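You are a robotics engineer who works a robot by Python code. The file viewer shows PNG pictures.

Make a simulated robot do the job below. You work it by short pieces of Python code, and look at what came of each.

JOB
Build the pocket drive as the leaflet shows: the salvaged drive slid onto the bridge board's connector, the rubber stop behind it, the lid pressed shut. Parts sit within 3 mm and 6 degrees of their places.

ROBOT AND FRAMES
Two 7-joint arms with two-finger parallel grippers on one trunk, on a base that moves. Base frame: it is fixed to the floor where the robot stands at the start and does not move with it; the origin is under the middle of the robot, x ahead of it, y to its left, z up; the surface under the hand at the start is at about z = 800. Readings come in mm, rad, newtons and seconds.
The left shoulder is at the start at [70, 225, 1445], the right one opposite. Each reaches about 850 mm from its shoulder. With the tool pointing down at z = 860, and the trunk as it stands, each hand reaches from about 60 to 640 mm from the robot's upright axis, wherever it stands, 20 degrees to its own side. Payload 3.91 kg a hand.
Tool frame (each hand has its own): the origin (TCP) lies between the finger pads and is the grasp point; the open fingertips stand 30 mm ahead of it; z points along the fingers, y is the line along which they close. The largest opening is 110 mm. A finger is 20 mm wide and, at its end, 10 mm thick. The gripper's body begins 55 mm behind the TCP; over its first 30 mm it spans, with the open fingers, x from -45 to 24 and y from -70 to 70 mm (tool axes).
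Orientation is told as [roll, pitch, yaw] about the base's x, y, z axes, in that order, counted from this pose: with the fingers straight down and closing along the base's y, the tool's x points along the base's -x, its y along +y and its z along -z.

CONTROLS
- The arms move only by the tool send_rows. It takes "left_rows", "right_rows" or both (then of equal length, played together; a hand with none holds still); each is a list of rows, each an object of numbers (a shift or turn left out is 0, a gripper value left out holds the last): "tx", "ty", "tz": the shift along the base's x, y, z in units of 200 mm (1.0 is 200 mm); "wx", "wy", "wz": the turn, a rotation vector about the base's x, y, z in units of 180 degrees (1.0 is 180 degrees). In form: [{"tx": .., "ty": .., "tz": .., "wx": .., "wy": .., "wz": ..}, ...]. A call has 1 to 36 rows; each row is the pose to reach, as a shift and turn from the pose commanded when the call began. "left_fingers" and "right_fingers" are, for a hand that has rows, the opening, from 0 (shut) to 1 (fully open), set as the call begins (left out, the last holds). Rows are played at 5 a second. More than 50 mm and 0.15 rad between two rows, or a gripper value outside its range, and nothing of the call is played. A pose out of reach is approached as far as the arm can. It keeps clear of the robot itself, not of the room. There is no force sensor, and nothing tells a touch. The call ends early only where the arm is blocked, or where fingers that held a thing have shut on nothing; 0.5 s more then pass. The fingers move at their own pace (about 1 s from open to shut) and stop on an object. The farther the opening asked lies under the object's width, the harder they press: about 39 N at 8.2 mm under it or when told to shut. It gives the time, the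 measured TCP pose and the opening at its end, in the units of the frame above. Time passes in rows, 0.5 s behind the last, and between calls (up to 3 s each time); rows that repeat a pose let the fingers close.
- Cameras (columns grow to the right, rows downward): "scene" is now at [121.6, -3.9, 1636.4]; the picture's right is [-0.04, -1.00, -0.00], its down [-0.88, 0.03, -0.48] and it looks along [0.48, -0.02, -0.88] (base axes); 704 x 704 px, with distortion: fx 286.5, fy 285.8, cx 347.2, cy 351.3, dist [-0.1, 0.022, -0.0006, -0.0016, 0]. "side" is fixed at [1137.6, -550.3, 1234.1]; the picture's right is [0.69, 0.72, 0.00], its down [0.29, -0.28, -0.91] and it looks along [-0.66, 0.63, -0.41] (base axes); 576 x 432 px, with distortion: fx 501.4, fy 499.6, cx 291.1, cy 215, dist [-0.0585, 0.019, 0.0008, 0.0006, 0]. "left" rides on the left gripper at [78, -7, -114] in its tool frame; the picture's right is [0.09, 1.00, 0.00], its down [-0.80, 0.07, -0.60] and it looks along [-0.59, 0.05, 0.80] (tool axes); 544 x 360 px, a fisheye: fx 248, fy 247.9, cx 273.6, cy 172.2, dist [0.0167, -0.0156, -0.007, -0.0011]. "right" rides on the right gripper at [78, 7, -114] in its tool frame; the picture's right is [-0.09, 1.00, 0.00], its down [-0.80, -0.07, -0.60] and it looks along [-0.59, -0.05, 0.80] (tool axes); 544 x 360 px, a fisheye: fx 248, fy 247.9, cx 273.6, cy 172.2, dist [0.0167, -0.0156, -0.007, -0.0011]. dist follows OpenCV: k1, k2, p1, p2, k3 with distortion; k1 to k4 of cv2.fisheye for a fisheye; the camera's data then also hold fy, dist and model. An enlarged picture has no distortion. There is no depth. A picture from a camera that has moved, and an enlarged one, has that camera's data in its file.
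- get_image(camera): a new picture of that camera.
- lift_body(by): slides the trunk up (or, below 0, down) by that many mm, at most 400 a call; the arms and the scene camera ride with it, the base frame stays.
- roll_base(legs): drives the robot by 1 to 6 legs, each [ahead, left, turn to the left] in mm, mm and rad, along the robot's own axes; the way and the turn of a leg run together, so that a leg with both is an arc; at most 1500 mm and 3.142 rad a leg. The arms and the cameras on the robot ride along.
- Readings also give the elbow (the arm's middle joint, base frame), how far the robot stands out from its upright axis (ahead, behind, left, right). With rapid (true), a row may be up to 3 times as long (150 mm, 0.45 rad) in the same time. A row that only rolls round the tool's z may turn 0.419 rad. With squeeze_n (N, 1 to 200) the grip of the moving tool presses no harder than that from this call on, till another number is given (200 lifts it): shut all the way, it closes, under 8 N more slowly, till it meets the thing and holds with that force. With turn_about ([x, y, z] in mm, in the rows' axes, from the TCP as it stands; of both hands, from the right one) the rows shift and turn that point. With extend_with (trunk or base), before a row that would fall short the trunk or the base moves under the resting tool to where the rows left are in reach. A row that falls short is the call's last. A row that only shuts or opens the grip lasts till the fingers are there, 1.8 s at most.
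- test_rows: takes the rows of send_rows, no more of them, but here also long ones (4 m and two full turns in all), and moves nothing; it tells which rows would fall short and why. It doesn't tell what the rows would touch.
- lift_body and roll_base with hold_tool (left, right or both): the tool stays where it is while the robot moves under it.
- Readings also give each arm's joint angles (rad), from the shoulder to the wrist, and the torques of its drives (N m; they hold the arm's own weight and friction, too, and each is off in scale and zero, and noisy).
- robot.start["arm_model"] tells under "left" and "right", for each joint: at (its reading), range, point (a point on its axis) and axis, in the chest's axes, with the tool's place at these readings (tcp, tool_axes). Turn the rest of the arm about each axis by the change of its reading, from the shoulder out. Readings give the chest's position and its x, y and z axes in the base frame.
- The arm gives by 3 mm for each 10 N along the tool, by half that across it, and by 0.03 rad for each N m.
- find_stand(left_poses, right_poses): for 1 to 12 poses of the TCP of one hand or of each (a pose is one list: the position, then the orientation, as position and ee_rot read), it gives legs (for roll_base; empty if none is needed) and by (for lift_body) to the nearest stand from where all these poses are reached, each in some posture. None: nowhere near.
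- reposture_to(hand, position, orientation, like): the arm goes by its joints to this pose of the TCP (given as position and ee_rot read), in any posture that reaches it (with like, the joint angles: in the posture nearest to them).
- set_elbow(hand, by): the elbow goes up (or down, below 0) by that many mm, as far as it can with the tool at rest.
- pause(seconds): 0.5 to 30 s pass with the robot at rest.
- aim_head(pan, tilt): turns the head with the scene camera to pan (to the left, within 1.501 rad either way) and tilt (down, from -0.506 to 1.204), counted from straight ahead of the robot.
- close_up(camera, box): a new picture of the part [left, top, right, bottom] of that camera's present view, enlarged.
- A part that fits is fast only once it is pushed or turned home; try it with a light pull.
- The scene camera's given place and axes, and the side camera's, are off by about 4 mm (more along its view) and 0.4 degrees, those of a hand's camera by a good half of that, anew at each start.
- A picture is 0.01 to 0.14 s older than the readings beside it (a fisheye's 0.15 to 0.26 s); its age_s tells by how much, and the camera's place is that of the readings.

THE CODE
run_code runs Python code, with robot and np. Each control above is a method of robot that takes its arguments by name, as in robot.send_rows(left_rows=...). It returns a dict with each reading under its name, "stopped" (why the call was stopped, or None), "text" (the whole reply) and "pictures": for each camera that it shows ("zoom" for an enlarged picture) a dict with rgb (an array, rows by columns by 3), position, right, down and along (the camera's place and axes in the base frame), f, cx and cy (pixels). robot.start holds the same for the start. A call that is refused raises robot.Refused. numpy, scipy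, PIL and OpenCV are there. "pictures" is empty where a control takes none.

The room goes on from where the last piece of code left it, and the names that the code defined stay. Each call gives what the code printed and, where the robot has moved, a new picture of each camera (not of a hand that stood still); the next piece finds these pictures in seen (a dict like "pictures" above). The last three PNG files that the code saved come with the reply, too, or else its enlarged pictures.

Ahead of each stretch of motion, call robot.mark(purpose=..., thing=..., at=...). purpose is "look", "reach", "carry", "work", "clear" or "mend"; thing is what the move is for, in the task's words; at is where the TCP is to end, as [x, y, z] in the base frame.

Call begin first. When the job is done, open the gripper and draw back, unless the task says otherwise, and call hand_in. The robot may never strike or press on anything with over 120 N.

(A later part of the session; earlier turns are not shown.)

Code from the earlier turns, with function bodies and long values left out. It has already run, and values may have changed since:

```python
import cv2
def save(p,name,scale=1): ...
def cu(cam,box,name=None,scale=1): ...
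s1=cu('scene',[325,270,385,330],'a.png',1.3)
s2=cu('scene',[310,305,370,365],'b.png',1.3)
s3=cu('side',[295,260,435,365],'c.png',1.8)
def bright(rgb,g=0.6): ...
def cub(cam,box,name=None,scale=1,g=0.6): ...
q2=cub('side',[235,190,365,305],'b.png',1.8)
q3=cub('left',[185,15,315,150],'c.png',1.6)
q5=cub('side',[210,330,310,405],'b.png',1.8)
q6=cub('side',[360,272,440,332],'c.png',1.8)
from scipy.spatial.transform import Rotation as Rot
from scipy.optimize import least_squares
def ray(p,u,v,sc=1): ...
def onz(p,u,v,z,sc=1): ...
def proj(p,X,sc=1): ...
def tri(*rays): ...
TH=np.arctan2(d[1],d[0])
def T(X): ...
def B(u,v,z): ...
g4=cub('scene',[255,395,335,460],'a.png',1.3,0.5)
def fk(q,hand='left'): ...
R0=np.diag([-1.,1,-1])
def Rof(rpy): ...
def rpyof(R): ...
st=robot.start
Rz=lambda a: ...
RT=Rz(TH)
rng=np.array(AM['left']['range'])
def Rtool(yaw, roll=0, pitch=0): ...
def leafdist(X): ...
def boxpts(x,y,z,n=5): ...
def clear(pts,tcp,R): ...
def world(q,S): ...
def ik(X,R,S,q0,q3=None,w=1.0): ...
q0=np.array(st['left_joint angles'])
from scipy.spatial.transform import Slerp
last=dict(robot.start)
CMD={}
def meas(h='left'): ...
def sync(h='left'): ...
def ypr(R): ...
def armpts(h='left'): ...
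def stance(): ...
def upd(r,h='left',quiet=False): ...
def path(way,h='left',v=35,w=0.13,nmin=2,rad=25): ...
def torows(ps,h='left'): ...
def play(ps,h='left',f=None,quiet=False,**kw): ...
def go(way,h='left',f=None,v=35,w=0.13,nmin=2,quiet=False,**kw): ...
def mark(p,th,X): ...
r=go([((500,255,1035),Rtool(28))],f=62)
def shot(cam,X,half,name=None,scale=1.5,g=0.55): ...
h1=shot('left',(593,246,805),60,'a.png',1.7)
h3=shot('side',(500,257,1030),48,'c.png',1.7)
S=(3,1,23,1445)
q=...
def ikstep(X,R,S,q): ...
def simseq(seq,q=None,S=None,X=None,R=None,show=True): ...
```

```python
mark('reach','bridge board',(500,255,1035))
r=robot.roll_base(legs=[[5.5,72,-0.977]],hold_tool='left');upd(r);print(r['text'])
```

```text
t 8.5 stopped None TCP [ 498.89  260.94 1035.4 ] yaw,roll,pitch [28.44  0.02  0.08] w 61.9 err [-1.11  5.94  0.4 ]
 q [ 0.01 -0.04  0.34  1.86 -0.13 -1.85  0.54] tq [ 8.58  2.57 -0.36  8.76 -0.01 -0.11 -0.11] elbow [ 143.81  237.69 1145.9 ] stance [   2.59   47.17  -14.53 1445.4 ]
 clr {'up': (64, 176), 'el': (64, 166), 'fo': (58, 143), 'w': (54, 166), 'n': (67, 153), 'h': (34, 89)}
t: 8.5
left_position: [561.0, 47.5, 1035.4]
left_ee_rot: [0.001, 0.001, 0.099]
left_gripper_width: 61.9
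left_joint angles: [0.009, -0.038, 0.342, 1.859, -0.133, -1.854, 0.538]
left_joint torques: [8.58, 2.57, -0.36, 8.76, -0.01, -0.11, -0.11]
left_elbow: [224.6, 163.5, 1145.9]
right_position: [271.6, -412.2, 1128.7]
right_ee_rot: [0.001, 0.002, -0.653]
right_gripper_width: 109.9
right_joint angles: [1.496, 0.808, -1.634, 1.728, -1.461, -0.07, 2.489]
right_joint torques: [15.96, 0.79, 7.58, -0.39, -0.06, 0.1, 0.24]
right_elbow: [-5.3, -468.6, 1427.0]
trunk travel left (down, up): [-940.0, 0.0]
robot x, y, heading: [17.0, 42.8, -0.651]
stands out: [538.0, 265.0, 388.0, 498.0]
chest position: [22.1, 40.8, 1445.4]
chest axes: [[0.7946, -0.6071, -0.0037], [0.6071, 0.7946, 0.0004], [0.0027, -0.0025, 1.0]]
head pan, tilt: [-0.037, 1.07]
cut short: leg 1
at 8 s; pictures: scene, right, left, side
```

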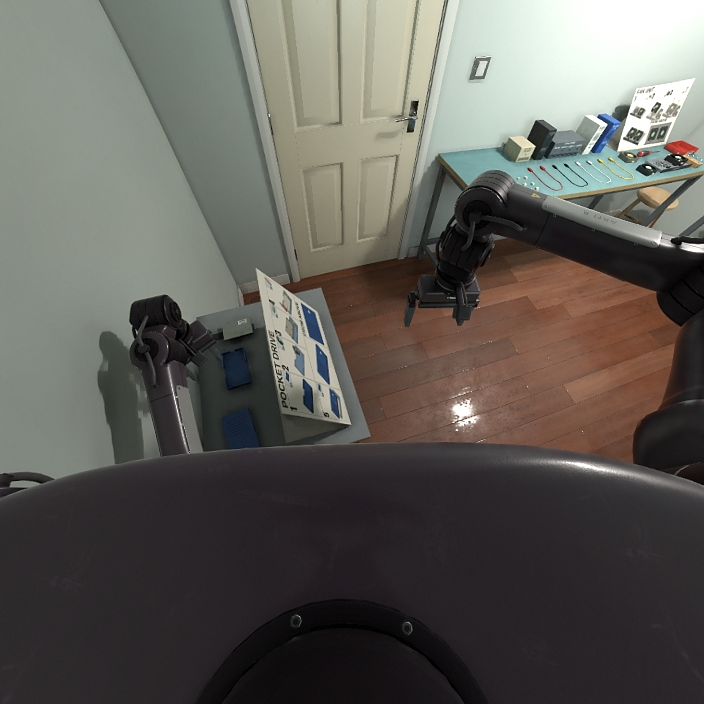

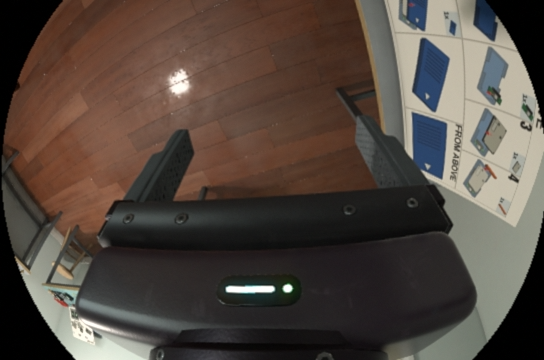

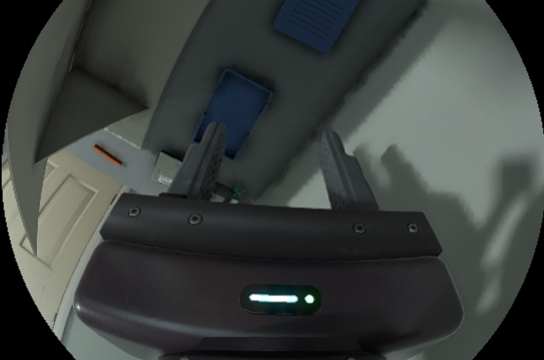

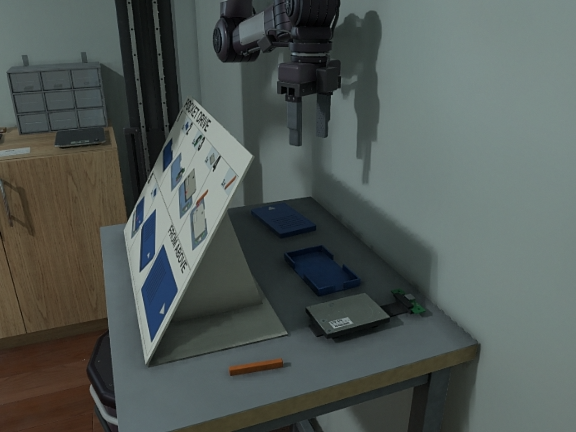

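```python
L1=cub('right',[385,0,544,230],'a.png',2,0.9)
sync()
hd=stance()[2];turn=np.radians(-33-hd);d=Rz(-np.radians(hd)-turn/2)@np.array([13-stance()[0],68-stance()[1],0])
print(d,turn)
r=robot.roll_base(legs=[[float(d[0]),float(d[1]),float(turn)]],hold_tool='left');upd(r);print(r['text'])
```

```text
[ 1.14 23.26  0.  ] -0.32239428370592405
t 10.0 stopped None TCP [ 497.01  259.72 1034.9 ] yaw,roll,pitch [28.33 -0.    0.13] w 61.9 err [-1.87 -1.22 -0.5 ]
 q [-0.05 -0.06  0.46  1.93 -0.11 -1.85  0.5 ] tq [ 6.71  2.1  -0.16  8.97 -0.12  0.06 -0.15] elbow [ 144.1   234.67 1142.9 ] stance [   4.12   54.11  -20.54 1444.4 ]
 clr {'up': (71, 171), 'el': (71, 161), 'fo': (60, 139), 'w': (56, 163), 'n': (66, 153), 'h': (36, 88)}
t: 10.0
left_position: [558.8, 47.1, 1034.9]
left_ee_rot: [0.001, 0.002, 0.097]
left_gripper_width: 61.9
left_joint angles: [-0.052, -0.061, 0.456, 1.929, -0.108, -1.855, 0.499]
left_joint torques: [6.71, 2.1, -0.16, 8.97, -0.12, 0.06, -0.15]
left_elbow: [223.7, 160.6, 1142.9]
right_position: [226.2, -431.2, 1128.6]
right_ee_rot: [0.002, 0.003, -0.754]
right_gripper_width: 109.9
right_joint angles: [1.496, 0.808, -1.634, 1.726, -1.461, -0.07, 2.487]
right_joint torques: [15.97, 0.7, 7.48, -0.13, -0.1, 0.13, 0.25]
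right_elbow: [-55.4, -462.2, 1424.3]
trunk travel left (down, up): [-940.0, 0.0]
robot x, y, heading: [24.1, 49.2, -0.756]
stands out: [538.0, 265.0, 420.0, 497.0]
chest position: [26.2, 46.6, 1444.4]
chest axes: [[0.7286, -0.6849, -0.0036], [0.6849, 0.7287, 0.0002], [0.0025, -0.0026, 1.0]]
head pan, tilt: [-0.037, 1.07]
cut short: leg 1
at 10 s; pictures: scene, right, side, a.png
```

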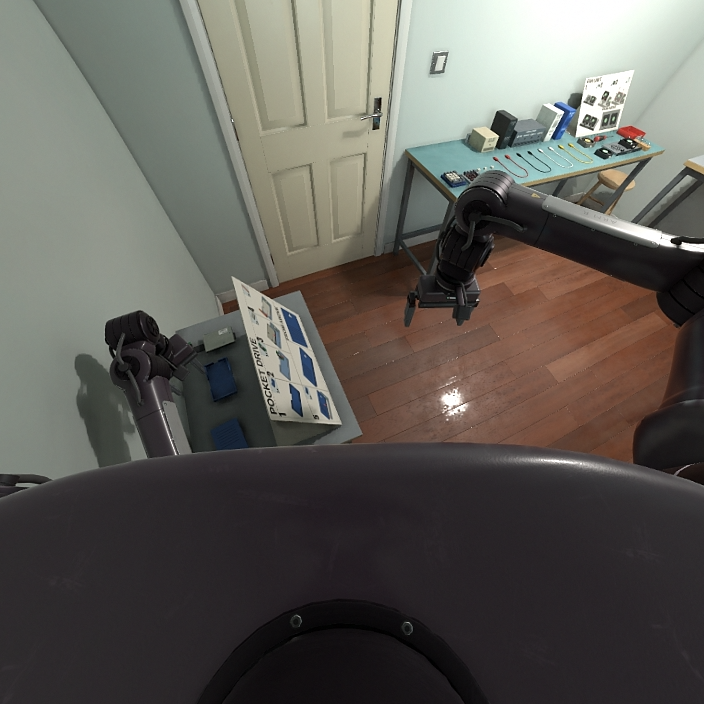

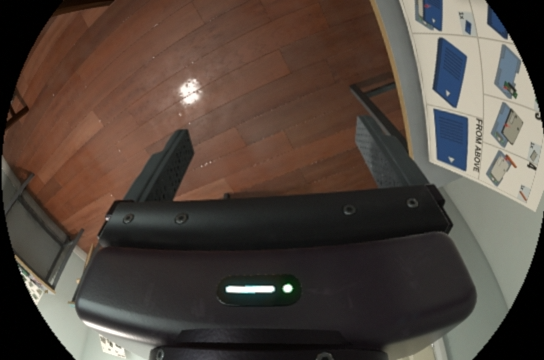

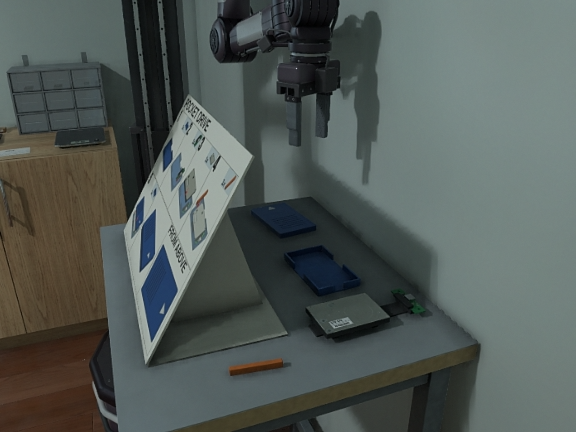

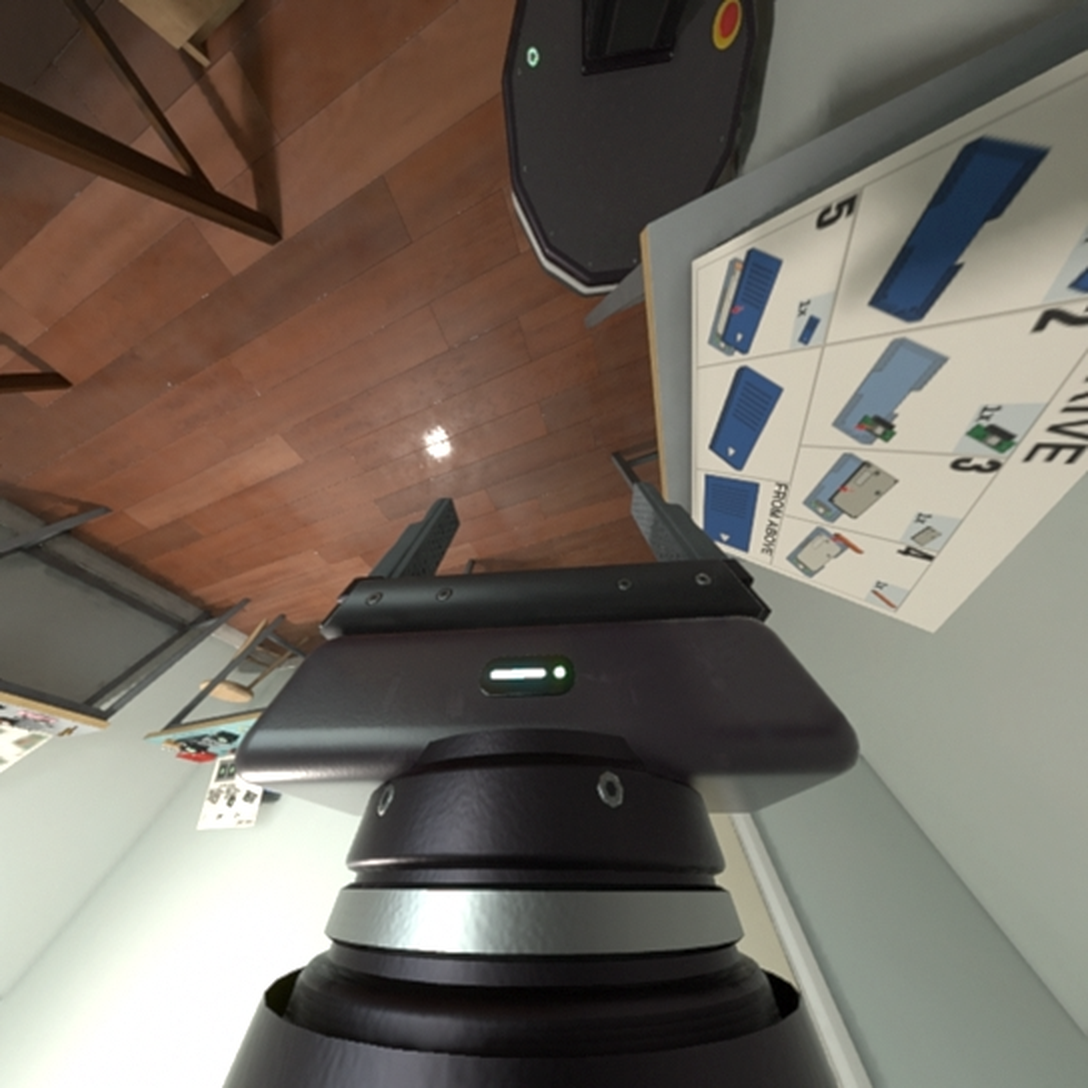

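```python
sync()
h4=shot('left',(593,246,805),60,'a.png',1.7)
def onT(p,u,v,z): return T(onz(p,u,v,z,p['sc']))
print([onT(h1,u,v,812) for u,v in [(467,139),(826,343),(548,822),(240,684)]])
u0,v0,hd,_=stance()
for (z1,z2,hd2) in [(1260,1200,-31)]:
    simseq([('lift',(500,255,1035-1445+z1),None,(u0,v0,hd,z1)),('via',(590,255,880),Rtool(45),None),('preb',(735,314,870),Rtool(91,3),None),('board',(735,314,842),None,None),('up',(735,305,865),None,None),('mid',(690,260,865),Rtool(50),None),('pre',(637,249,860),Rtool(3),None),('place',(637,249,835),None,None),('up',(637,249,865),None,None),('pred',(738,220,865),Rtool(92),None),('drive',(738,220,841),None,None),('pre',(585,246,860),Rtool(3),None),('dpl',(585,246,834),None,None)])
```

```text
[array([526.83, 205.31, 812.  ]), array([521.96, 283.15, 812.  ]), array([655.19, 291.19, 812.  ]), array([659.97, 213.88, 812.  ])]
lift 0.0 [-0.04 -0.05  0.43  1.91 -0.11 -1.85  0.52] [150. 233. 960.] wall (36, 'h') leaf (84, 'h')
via 0.0 [ 0.23  0.1   0.37  1.64  0.01 -1.89  0.75] [242. 245. 975.] wall (41, 'h') leaf (83, 'h')
preb 0.0 [ 0.76  0.33  0.25  0.78  0.27 -1.59  1.26] [ 379.  265. 1070.] wall (13, 'h') leaf (84, 'h')
board 0.0 [ 0.78  0.33  0.27  0.68  0.26 -1.5   1.27] [ 381.  263. 1073.] wall (13, 'h') leaf (97, 'el')
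up 0.0 [ 0.76  0.32  0.24  0.77  0.28 -1.58  1.27] [ 379.  261. 1070.] wall (13, 'h') leaf (95, 'el')
mid 0.0 [ 0.55  0.22  0.33  1.12 -0.01 -1.72  0.85] [ 331.  248. 1023.] wall (25, 'h') leaf (88, 'el')
pre 0.0 [ 0.4   0.11  0.47  1.37 -0.4  -1.8   0.33] [286. 234. 994.] wall (40, 'h') leaf (88, 'el')
place 0.0 [ 0.38  0.12  0.45  1.32 -0.39 -1.73  0.34] [283. 240. 992.] wall (49, 'h') leaf (89, 'el')
up 0.0 [ 0.4   0.11  0.47  1.38 -0.4  -1.81  0.33] [287. 233. 994.] wall (49, 'h') leaf (87, 'el')
pred 0.0 [ 0.81  0.21  0.19  0.75  0.32 -1.58  1.36] [ 381.  224. 1072.] wall (49, 'h') leaf (49, 'h')
drive 0.0 [ 0.82  0.2   0.21  0.67  0.31 -1.5   1.37] [ 383.  222. 1075.] wall (71, 'up') leaf (50, 'h')
pre 0.0 [ 0.25  0.02  0.49  1.61 -0.37 -1.85  0.29] [237. 224. 974.] wall (52, 'h') leaf (61, 'el')
dpl 0.0 [ 0.22  0.03  0.48  1.55 -0.37 -1.78  0.3 ] [233. 230. 972.] wall (52, 'h') leaf (97, 'w')
at 10 s; pictures: a.png
```

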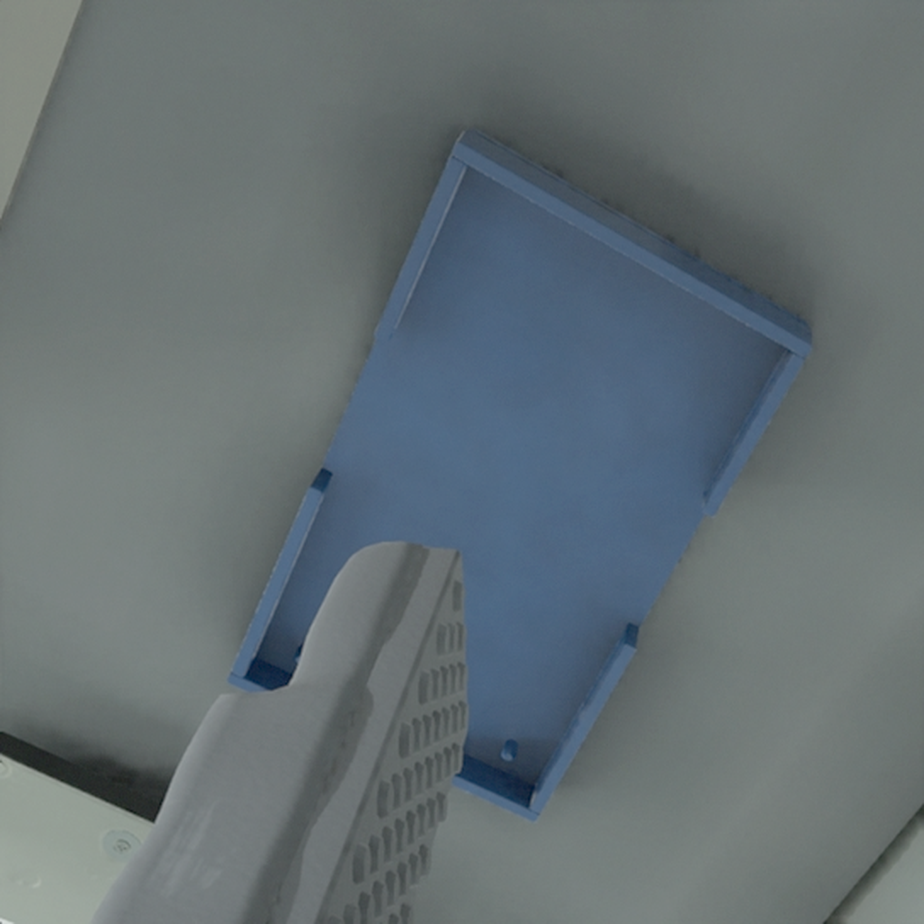

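```python
print([onT(h4,u,v,812) for u,v in [(456,140),(812,345),(535,821),(227,681)]])
mark('reach','bridge board',(497,260,865))
r=robot.lift_body(by=-170);upd(r);sync()
mark('look','tray and parts',(497,260,865))
r=robot.aim_head(pan=0.66,tilt=0.85);upd(r);print(r['text'])
```

```text
[array([528.26, 203.49, 812.  ]), array([523.49, 280.69, 812.  ]), array([656.3 , 288.78, 812.  ]), array([660.89, 211.79, 812.  ])]
t 12.6 stopped None TCP [498.71 260.32 864.5 ] yaw,roll,pitch [28.33 -0.    0.13] w 61.9 err [   1.7    0.6 -170.4]
 q [-0.05 -0.06  0.45  1.93 -0.1  -1.85  0.5 ] tq [ 6.62  2.54 -0.27  8.29 -0.05  0.04 -0.02] elbow [142.58 232.62 973.  ] stance [   4.5    55.03  -20.54 1275.1 ]
 clr {'up': (70, 160), 'el': (69, 167), 'fo': (60, 115), 'w': (56, 114), 'n': (66, 124), 'h': (35, 111)}
t 14.1 stopped None TCP [498.98 260.21 864.  ] yaw,roll,pitch [28.33 -0.    0.13] w 61.9 err [ 0.26 -0.11 -0.5 ]
 q [-0.05 -0.06  0.45  1.93 -0.1  -1.85  0.5 ] tq [ 6.83  2.52 -0.16  8.58 -0.02 -0.05 -0.1 ] elbow [142.58 232.62 973.  ] stance [   4.7    54.79  -20.54 1275.1 ]
 clr {'up': (70, 160), 'el': (70, 166), 'fo': (60, 115), 'w': (56, 114), 'n': (66, 124), 'h': (35, 112)}
t: 14.1
left_position: [560.8, 46.8, 864.0]
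left_ee_rot: [0.001, 0.002, 0.097]
left_gripper_width: 61.9
left_joint angles: [-0.054, -0.061, 0.454, 1.927, -0.105, -1.854, 0.497]
left_joint torques: [6.83, 2.52, -0.16, 8.58, -0.02, -0.05, -0.1]
left_elbow: [221.5, 159.3, 973.0]
right_position: [226.6, -431.7, 957.6]
right_ee_rot: [0.002, 0.003, -0.754]
right_gripper_width: 109.9
right_joint angles: [1.496, 0.808, -1.634, 1.724, -1.461, -0.07, 2.485]
right_joint torques: [15.85, 1.0, 7.88, 0.13, -0.03, 0.09, 0.2]
right_elbow: [-59.0, -459.5, 1256.7]
trunk travel left (down, up): [-770.0, 170.0]
robot x, y, heading: [24.1, 49.1, -0.756]
stands out: [538.0, 265.0, 420.0, 497.0]
chest position: [27.0, 47.0, 1275.1]
chest axes: [[0.7289, -0.6846, -0.0035], [0.6846, 0.7289, 0.0002], [0.0024, -0.0025, 1.0]]
head pan, tilt: [0.66, 0.85]
at 14 s; pictures: scene, right, left, side
```

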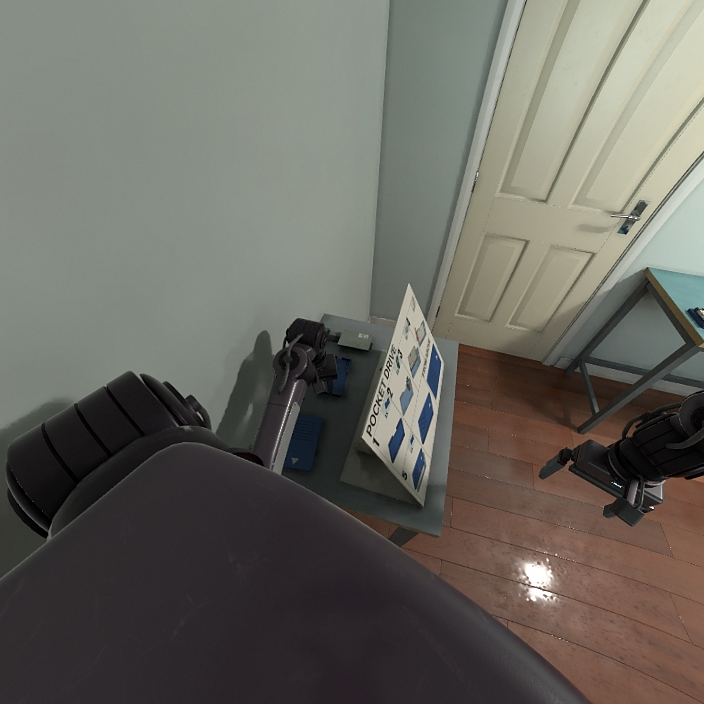

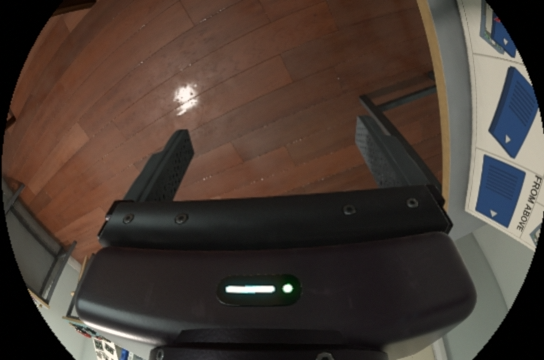

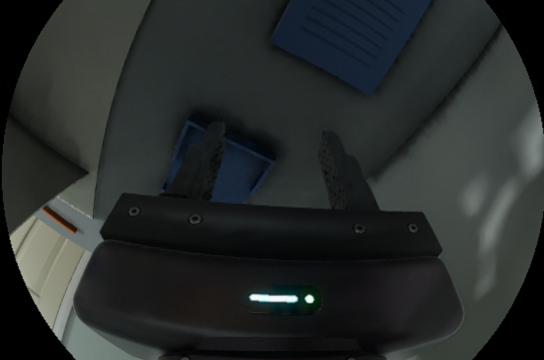

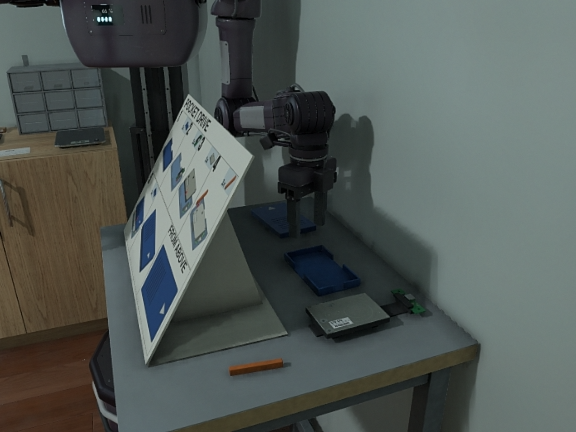

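```python
def hshot(box,name=None,scale=1.8,g=0.55):
    z=cub('left',box,name,scale,g);z['sc']=scale;z['cam']='left';z['tool']=meas();z['w']=last['left_gripper_width'];return z
k1=hshot([150,0,400,220])
k2=shot('side',(540,250,825),60,None,1.8)
mark('reach','bridge board',(734,308,866))
r=go([((650,268,872),Rtool(68,1)),((734,308,866),Rtool(91.5,3))],v=32)
k3=hshot([190,40,360,210],'a.png')
k4=shot('side',(735,318,825),48,'b.png',1.8)
k5=shot('scene',(735,318,930),60,'c.png',1.4)
```

```text
t 17.1 stopped None TCP [734.43 306.45 866.9 ] yaw,roll,pitch [91.24  2.92  0.06] w 61.9 err [ 0.43 -1.55  0.9 ]
 q [ 0.74  0.31  0.26  0.77  0.3  -1.56  1.25] tq [17.97  5.62 -0.21  8.64  0.05  0.03 -0.06] elbow [ 373.34  260.07 1080.8 ] stance [   5.98   53.81  -20.54 1274.7 ]
 clr {'up': (52, 105), 'el': (42, 95), 'fo': (49, 115), 'w': (20, 124), 'n': (28, 159), 'h': (20, 119)}
at 17 s; pictures: scene, left, side, a.png, b.png, c.png
```

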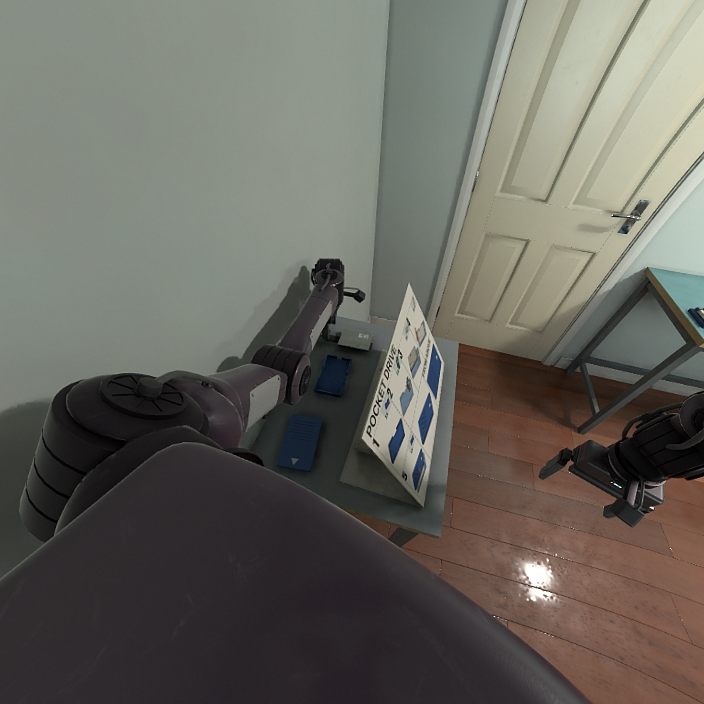

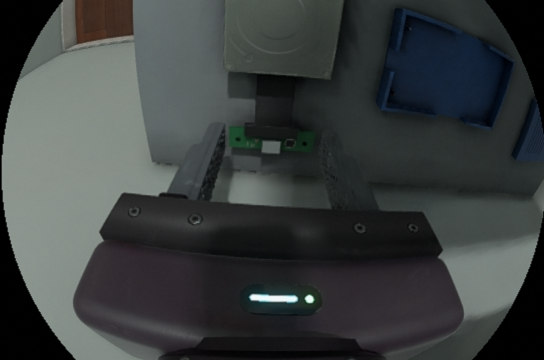

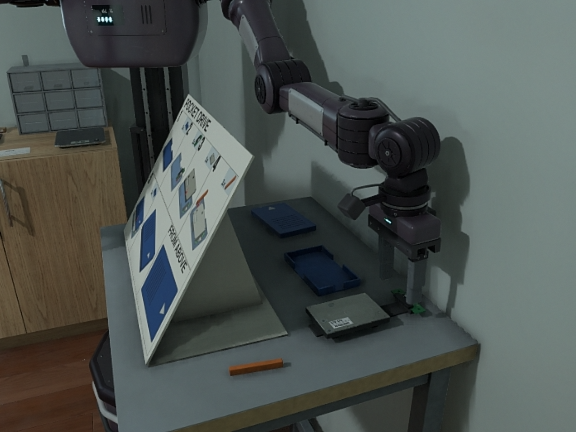

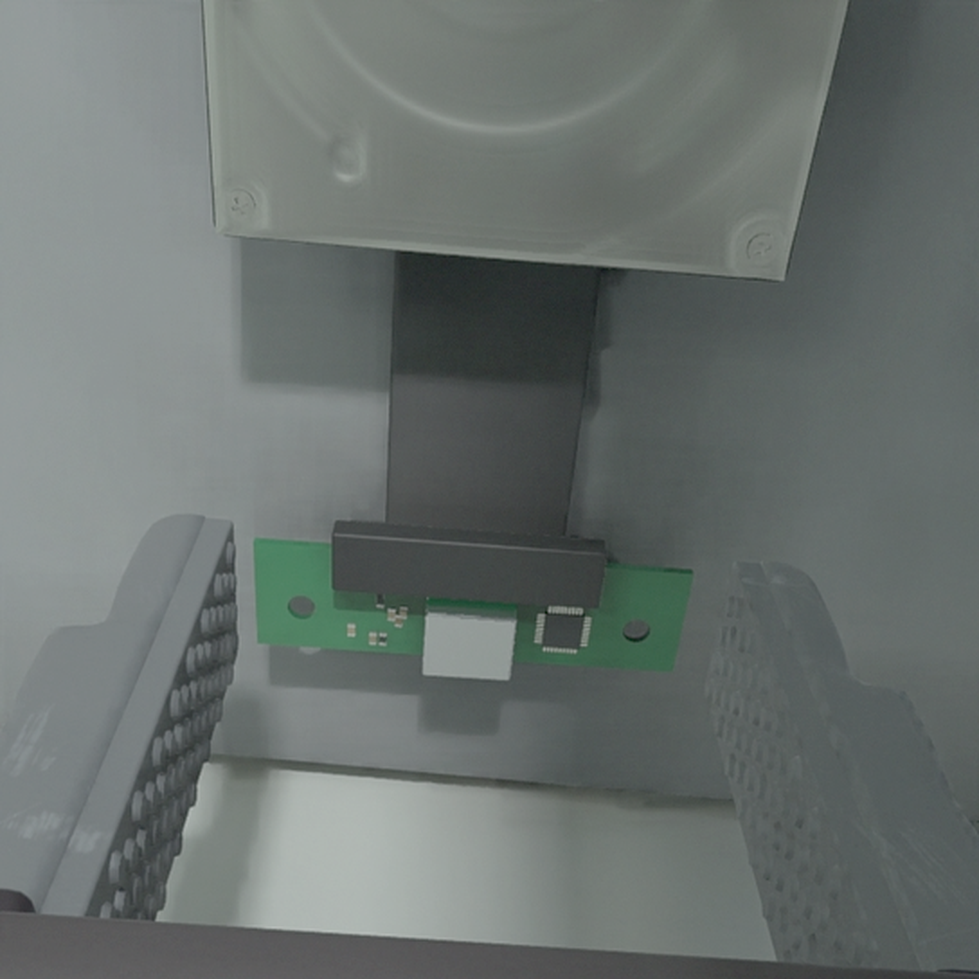

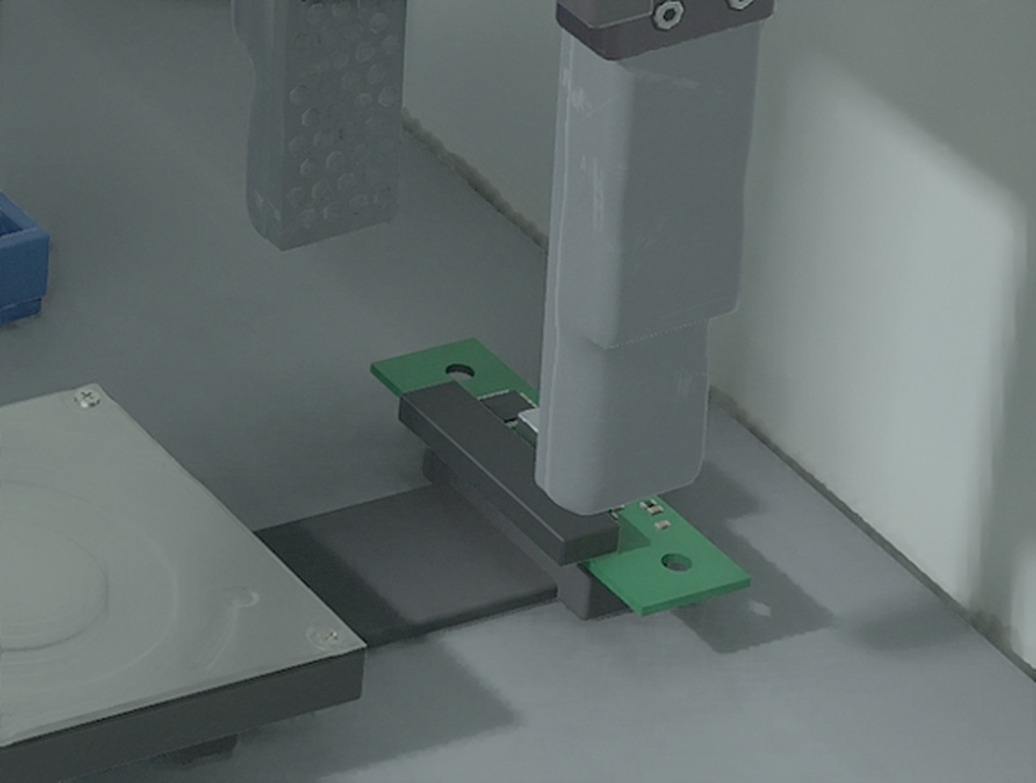

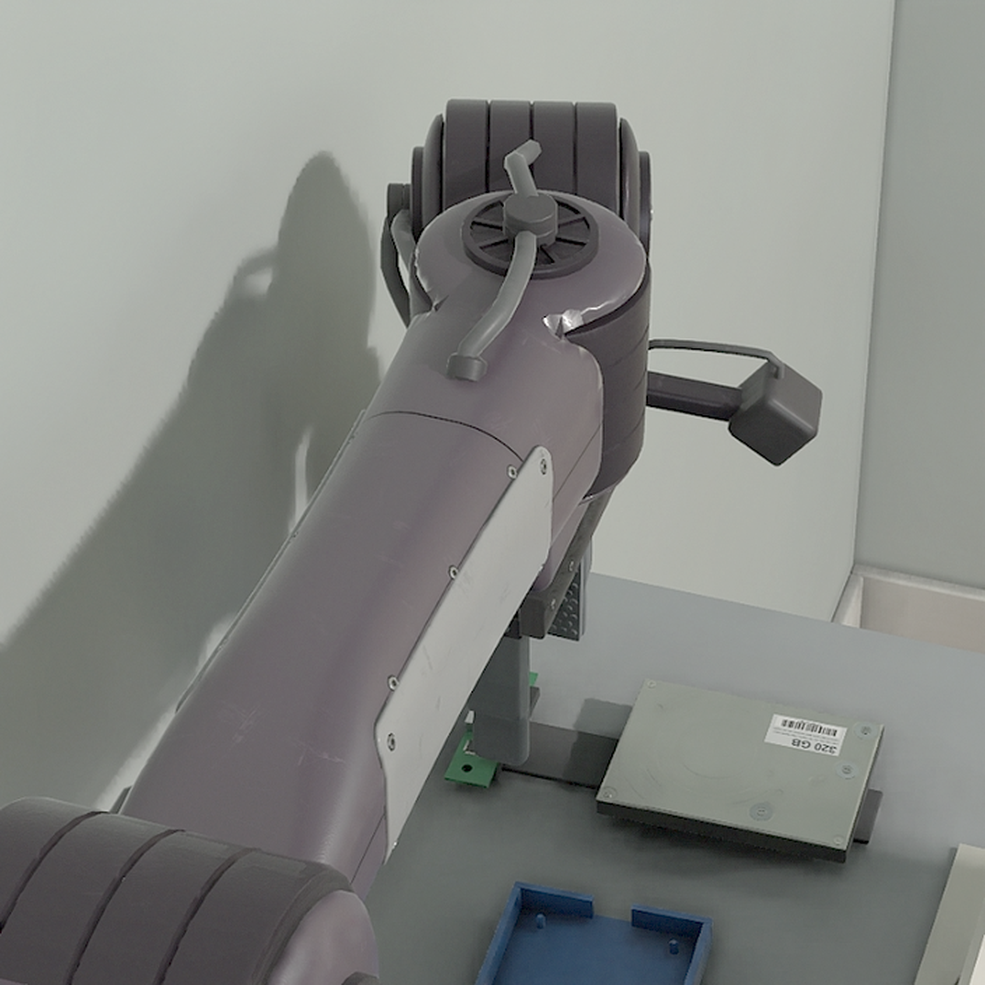

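```python
k6=hshot([205,75,340,210],'a.png',2)
k7=hshot([372,5,520,135],'b.png',2,0.45)
k8=hshot([372,5,440,120],'c.png',2,0.45)
for k in (k3,k6,k7,k8): print(k['f'],k['cx'],k['cy'],repr(k['position']),np.array(k['along']).tolist())
```

```text
688.0 266.9 429.0 array([770.1, -81.7, 974.8]) [0.1822, 0.6086, -0.7723]
924.9 276.5 394.9 array([770.1, -81.7, 974.8]) [0.1822, 0.6086, -0.7723]
274.0 -43.8 587.5 array([770.1, -81.7, 974.8]) [0.1822, 0.6086, -0.7723]
700.3 -225.8 701.5 array([770.1, -81.7, 974.8]) [0.1822, 0.6086, -0.7723]
at 17 s; pictures: a.png, b.png, c.png
```

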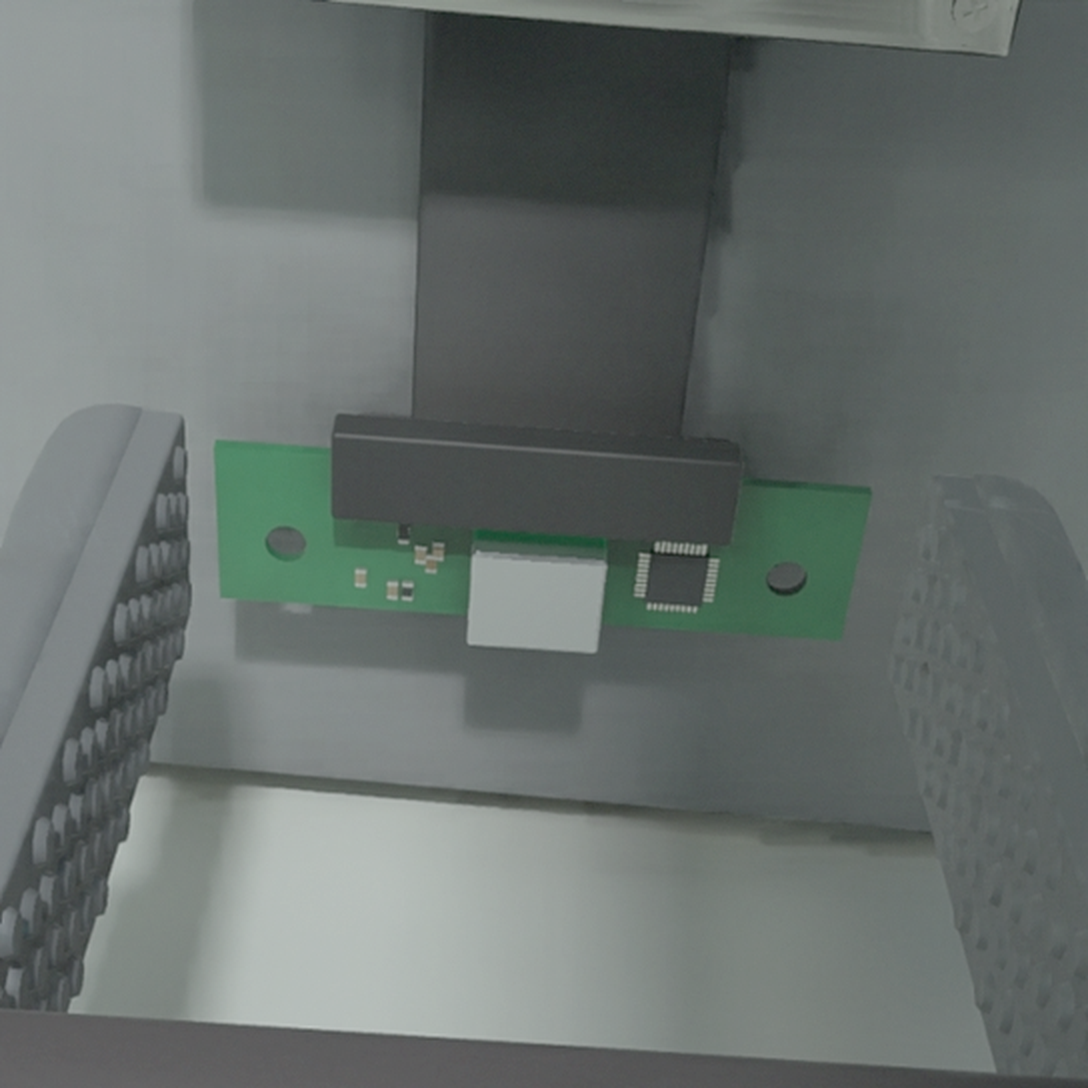

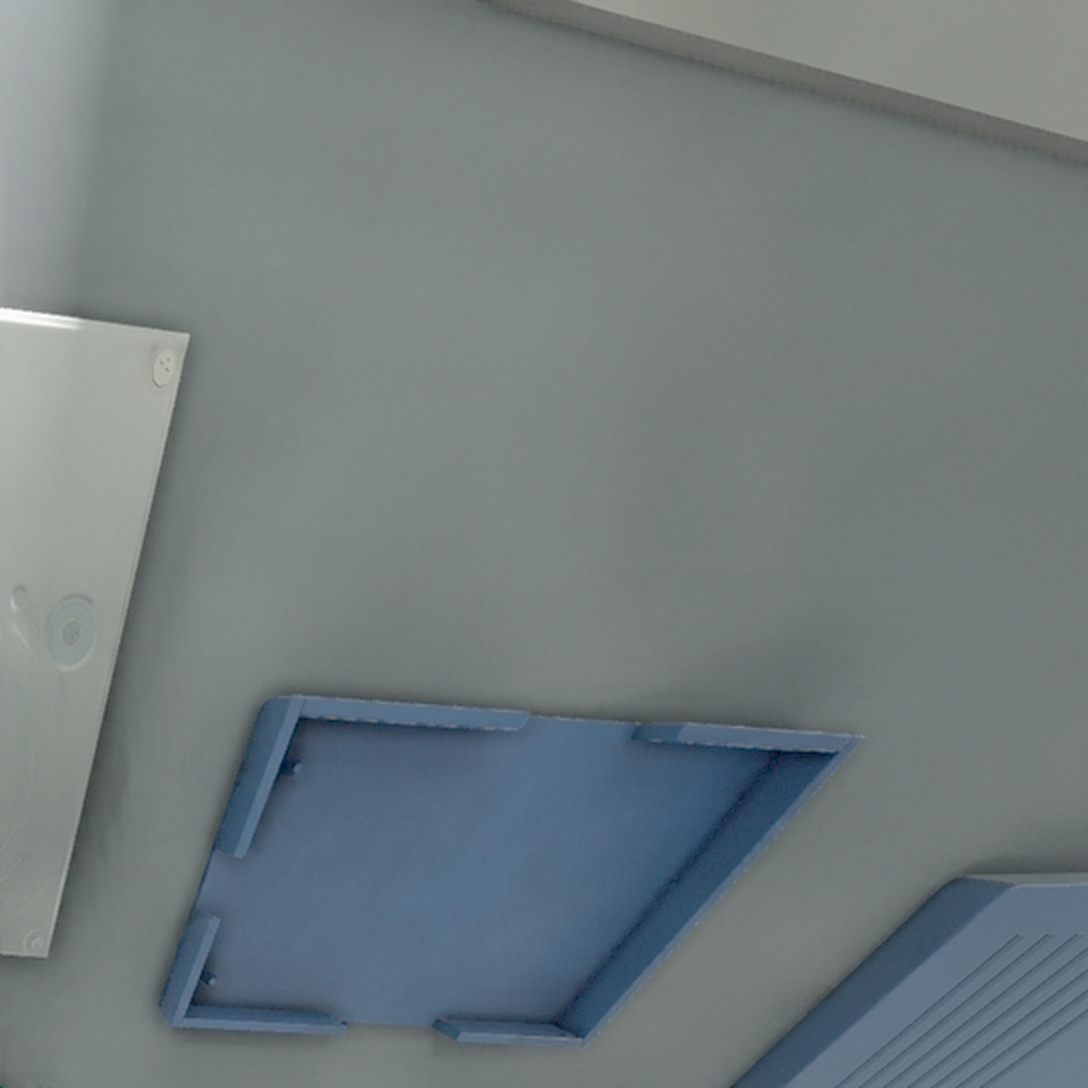

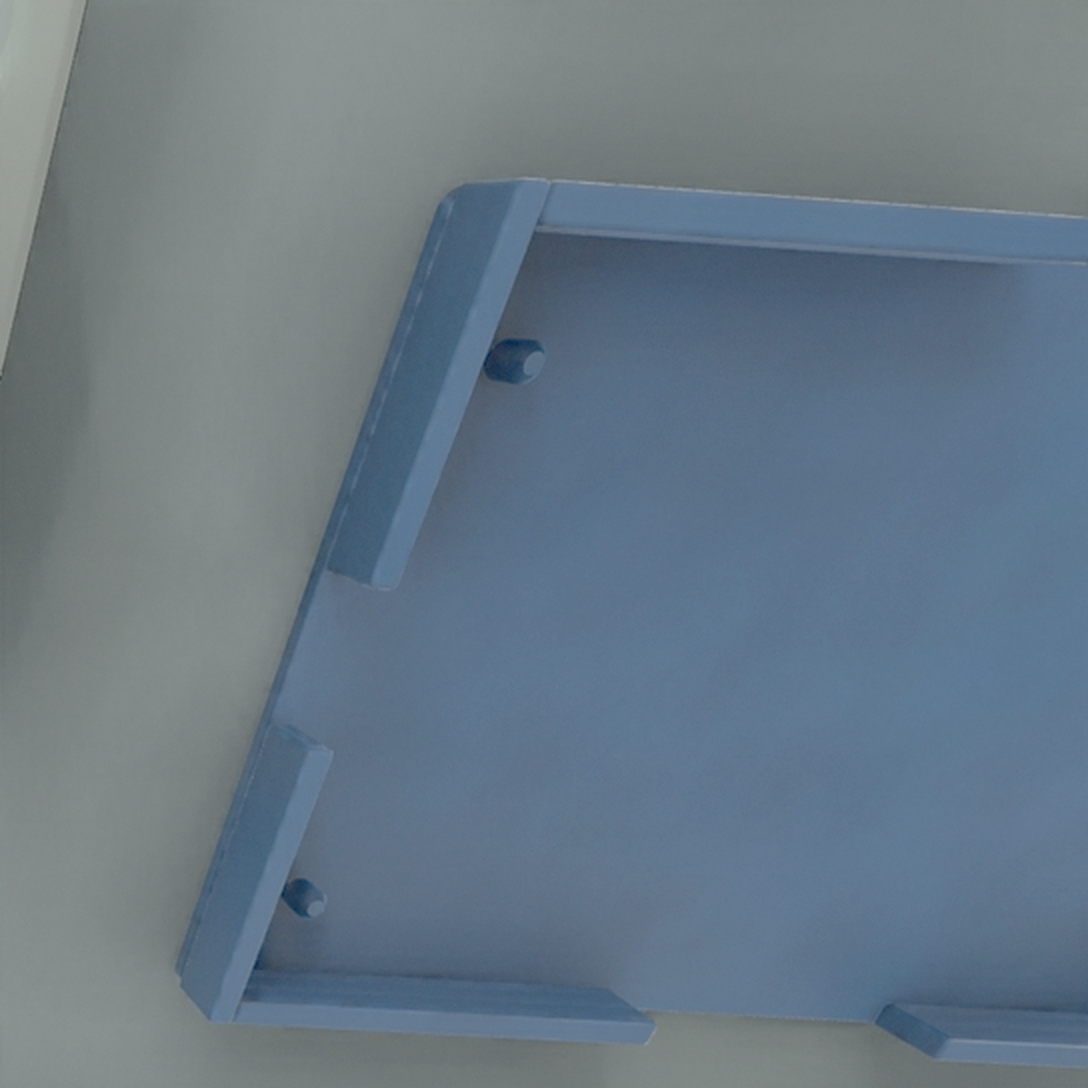

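```python
for p,sc in [(s1,1.3),(s2,1.3),(s3,1.8),(q2,1.8),(q3,1.6),(q5,1.8),(q6,1.8),(g4,1.3)]: p['sc']=sc
q3['tool']=(T(st['left_position']),RT.T@Rof(st['left_ee_rot']))
def camT(p): return T(p['position']),RT.T@np.array([p['right'],p['down'],p['along']]).T
def orth(M): U,_,V=np.linalg.svd(M);return U@V
# nominal hand-eye
HE=[(p['tool'][1].T@(camT(p)[0]-p['tool'][0]),p['tool'][1].T@camT(p)[1]) for p in (q3,h1,h4,k1,k6)]
print([h[0] for h in HE])
HEt=np.mean([h[0] for h in HE],0);HER=orth(np.mean([h[1] for h in HE],0))
PR={}  # name:(prior,sigma)
V={}
def par(n,v,s): PR[n]=(np.atleast_1d(np.array(v,float)),np.ones(np.size(v))*np.array(s,float));V[n]=PR[n][0].copy()
ST={}
def station(n,kind,X,R):
    ST[n]=(kind,np.array(X),orth(R));par(n,np.zeros(6),[5,5,5,.5,.5,.5] if kind=='cam' else [1.3,1.3,1.3,.25,.25,.25])
def dR(v): return Rot.from_rotvec(np.radians(v)).as_matrix()
def stpose(n,V): k,X,R=ST[n];return X+V[n][:3],dR(V[n][3:])@R
def campose(n,V):
    X,R=stpose(n,V)
    if ST[n][0]=='cam': return X,R
    return X+R@(HEt+V['he'][:3]),R@dR(V['he'][3:])@HER
def objpose(o,V):
    if o in ST: return stpose(o,V)
    v=V[o];return v[:3],Rot.from_euler('xyz',v[3:],degrees=True).as_matrix()
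def prj(p,cp,X):
    d=(np.asarray(X)-cp[0])@cp[1];sc=p['sc']
    return (np.stack([p['cx']+p['f']*d[...,0]/d[...,2],p['cy']+p['f']*d[...,1]/d[...,2]],-1)+.5)*sc-.5
par('he',np.zeros(6),[2.5,2.5,2.5,.3,.3,.3])
station('side','cam',*camT(q2));station('sc0','cam',*camT(s1))
for n,p in [('H0',q3),('H1',h1),('H2',h4),('H4',k6)]: station(n,'tool',*p['tool'])
LV=[50,50,50,.001,.001,20]
par('tray',[593,246,800,0,0,3.3],[50,50,.5,.001,.001,20]);par('drive',[738,223,818,0,0,92],LV);par('board',[735,329,811,0,0,91.5],LV)
for n,v,s in [('L',66,3),('W',38.7,3),('H',12.5,3),('t',2.5,1),('F',2,2),('px',56,5),('py',26,2),('pz',6.5,3),('n',8,3),('g1',14,10),('g2',-24,10),('dl',50,.15),('dw',34.92,.15),('dh',7.5,3),('bf',7,2),('br',11,2),('bw',33,2),('bt',1.2,1),('cr',15.5,2),('cf',6.5,2),('cw',20,2),('cy',-1.2,2),('ct',4.4,2),('cb',0,2),('uf',7,2),('ur',4,2),('uw',6.7,2),('ut',5.5,2),('fx',10,.5),('fd',0.3,.7)]: par(n,v,s)
OBS=[]
def ob(p,stn,o,lst,sig=1.5):
    for e,u,v in lst: OBS.append((p,stn,o,compile(e,'e','eval'),np.array([u,v],float),sig,e))
FL,FR,BL,BR='L,W,H','L,-W,H','-L,W,H','-L,-W,H'
ob(s2,'sc0','tray',[(FL,403,147),(FR,722,228),(BL,212,620),(BR,552,711),('px,py,pz',441,206),('px,-py,pz',657,261),('L-t,n,F',528,213),('L-t,-n,F',591,229),('g1,W,H',328,334),('g1,W-t,F',342,359),('g1,t-W,F',643,440)])
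ob(q2,'side','tray',[(FL,928,602),(FR,640,676),(BL,668,371),(BR,408,427),('t-L,W-t,F',664,411),('g2,W,H',745,440),('g2,W-t,F',735,474),('g1,W-t,H',806,505),('g1,W-t,F',805,540)])
ob(k8,'H4','tray',[(FR,521,179),(FL,214,1022),('L,-n,H',372,588),('L-t,-n,H',398,589),('L,n,H',309,751),('L-t,n,H',333,752),('px,-py,pz',533,363),('px,py,pz',315,908),('g1,W,H',646,1044),('g1,W-t,H',658,1022),('g1,W-t,F',609,990),('g2,W,H',937,1060),('g2,W,F',874,1023),('L-t,t-W,H',536,227),('L-t,W-t,H',243,1001)],2)
ob(k7,'H4','tray',[(BR,864,735),(BL,586,1046),(FR,293,695),(FL,172,1026)])
ob(h1,'H1','tray',[(BR,467,139),(BL,826,343),(FL,548,822),(FR,240,684),('px,py,pz',520,759)])
ob(h4,'H2','tray',[(BR,456,140),(BL,812,345),(FL,535,821),(FR,227,681),('px,py,pz',507,757)])
ob(k6,'H4','board',[('-br,-bw,0',215,442),('-br,bw,0',871,491),('bf,-bw,0',220,597),('bf,bw,0',843,639),('0,-py,0',286,543),('0,py,0',786,579),('-cr,cy-cw,ct',332,433),('-cr,cy+cw,ct',742,461),('-cf,cy-cw,ct',333,517),('-cf,cy+cw,ct',732,544),('-cr,cy-cw,cb',336,414),('-cr,cy+cw,cb',737,441),('-ur,-uw,ut',472,552),('-ur,uw,ut',606,562),('uf,-uw,ut',467,644),('uf,uw,ut',598,653)])
ob(q6,'side','board',[('0,-py,0',760,482),('0,py,0',500,252),('bf,-bw,0',849,502),('-br,-bw,0',720,539),('-br,bw,0',393,244),('bf,bw,0',516,212),('-br,-bw,-bt',720,547),('-cr,cy-cw,ct',625,458),('-cf,cy-cw,ct',691,438),('-cr,cy+cw,ct',427,282),('-cf,cy+cw,ct',493,263),('-cr,cy-cw,cb',624,486),('uf,-uw,ut',714,342),('-ur,-uw,ut',637,362),('-ur,uw,ut',570,303),('uf,uw,ut',647,283)])
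ob(s1,'sc0','board',[('0,-py,0',176,317),('0,py,0',103,475),('bf,-bw,0',160,289),('-br,-bw,0',227,307),('-br,bw,0',136,508),('bf,bw,0',65,490)])
ob(s1,'sc0','drive',[('dl,-dw,0',404,331),('-dl,-dw,0',799,432),('-dl,dw,0',718,654),('dl,dw,0',313,544)])
ob(s3,'side','drive',[('dl,-dw,0',699,422),('-dl,-dw,0',236,550),('-dl,dw,0',77,348),('dl,dw,0',514,240),('dl,-dw,-dh',696,458),('-dl,-dw,-dh',236,586)])
ob(k3,'H4','drive',[('dl,-dw,0',215,233),('dl,dw,0',786,281)]);ob(k7,'H4','drive',[('-dl,dw,0',191,332),('dl,dw,0',48,958)])
ob(k6,'H4','H4',[('fx,-30.95-fd,30',184,414),('fx,30.95+fd,30',934,476)],2)
ob(k4,'side','H4',[('fx,30.95+fd,30',282,251),('-fx,30.95+fd,30',396,219)],2)
ob(h3,'side','H1',[('fx,30.95+fd,30',578,493),('-fx,30.95+fd,30',667,512),('-fx,-30.95-fd,30',428,589)],2)
def env(V): return {k:v[0] for k,v in V.items() if v.size==1}
def obres(V,O):
    E=env(V);cp={};op={};out=[]
    for p,stn,o,c,uv,sig,e in O:
        if stn not in cp: cp[stn]=campose(stn,V)
        if o not in op: op[o]=objpose(o,V)
        out.append((prj(p,cp[stn],op[o][0]+op[o][1]@np.array(eval(c,{},E)))-uv)/sig)
    return np.array(out)
def solve(names=None,show=True):
    allp=names is None
    names=list(PR) if names is None else names
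    O=OBS if allp else [o for o in OBS if o[1] in names or o[2] in names]
    def un(x):
        W=dict(V);i=0
        for n in names: k=V[n].size;W[n]=x[i:i+k];i+=k
        return W
    def f(x):
        W=un(x);return np.concatenate([obres(W,O).ravel()]+[(W[n]-PR[n][0])/PR[n][1] for n in names])
    s=least_squares(f,np.concatenate([V[n] for n in names]),x_scale='jac');V.update(un(s.x))
    r=obres(V,O);print('rms',np.sqrt((r**2).mean()).round(2),'bad',[(O[i][1],O[i][2],O[i][6],r[i].round(1).tolist()) for i in range(len(O)) if np.linalg.norm(r[i])>2])
    sd=un(np.sqrt(np.diag(np.linalg.inv(s.jac.T@s.jac))))
    if show:
        print({n:round(float(V[n][0]),2) for n in names if V[n].size==1})
        for n in names:
            if V[n].size>1: print(n,V[n],'+-',sd[n])
solve()
X,R=stpose('H4',V);print(X,ypr(R))
```

```text
[array([  76.64,   -7.09, -113.88]), array([  78.11,   -5.49, -113.45]), array([  76.65,   -7.82, -113.45]), array([  78.84,   -6.5 , -113.35]), array([  78.24,   -5.45, -112.03])]
rms 0.74 bad [('H4', 'board', '-br,-bw,0', [-1.0, 2.2]), ('side', 'board', '-cr,cy-cw,cb', [-2.0, 0.5]), ('sc0', 'drive', 'dl,-dw,0', [1.1, -1.7]), ('H4', 'H4', 'fx,30.95+fd,30', [0.6, -2.8]), ('side', 'H4', 'fx,30.95+fd,30', [3.9, -1.9]), ('side', 'H4', '-fx,30.95+fd,30', [1.3, -1.6])]
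{'L': 66.38, 'W': 38.63, 'H': 13.08, 't': 2.75, 'F': 2.84, 'px': 56.36, 'py': 26.11, 'pz': 8.03, 'n': 7.73, 'g1': 12.32, 'g2': -24.15, 'dl': 49.91, 'dw': 34.85, 'dh': 8.11, 'bf': 7.09, 'br': 10.94, 'bw': 33.18, 'bt': 1.18, 'cr': 15.64, 'cf': 6.34, 'cw': 19.94, 'cy': -0.98, 'ct': 4.39, 'cb': 0.42, 'uf': 7.07, 'ur': 3.99, 'uw': 6.77, 'ut': 5.59, 'fx': 9.15, 'fd': 0.96}
he [ 0.39 -0.02 -0.51  0.1   0.11  0.36] +- [0.49 0.47 0.49 0.15 0.16 0.14]
side [ 2.64 -6.4   4.81  0.01 -0.05 -0.19] +- [1.97 2.23 1.67 0.11 0.08 0.16]
sc0 [-5.49  0.22 -0.32 -0.06 -0.14 -0.23] +- [2.53 2.72 2.87 0.16 0.17 0.16]
H0 [ 0.  0.  0.  0. -0. -0.] +- [1.3  1.3  1.3  0.25 0.25 0.25]
H1 [ 0.58 -0.04  0.14 -0.14  0.07  0.04] +- [0.89 0.87 0.77 0.16 0.17 0.15]
H2 [ 0.37 -0.42  0.21 -0.05 -0.02  0.05] +- [0.92 0.96 0.97 0.21 0.2  0.15]
H4 [-0.76  0.88 -1.4   0.03 -0.15  0.08] +- [0.93 0.89 0.78 0.17 0.16 0.14]
tray [591.25 244.58 800.11   0.    -0.     3.25] +- [0.83 0.84 0.48 0.   0.   0.16]
drive [736.69 220.4  818.43   0.     0.    91.67] +- [0.92 0.92 0.79 0.   0.   0.17]
board [733.76 327.1  810.76   0.    -0.    91.76] +- [0.92 0.93 0.81 0.   0.   0.18]
[733.68 307.34 865.5 ] [91.32  2.95 -0.08]
at 17 s; pictures: none, as the robot has not moved
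```

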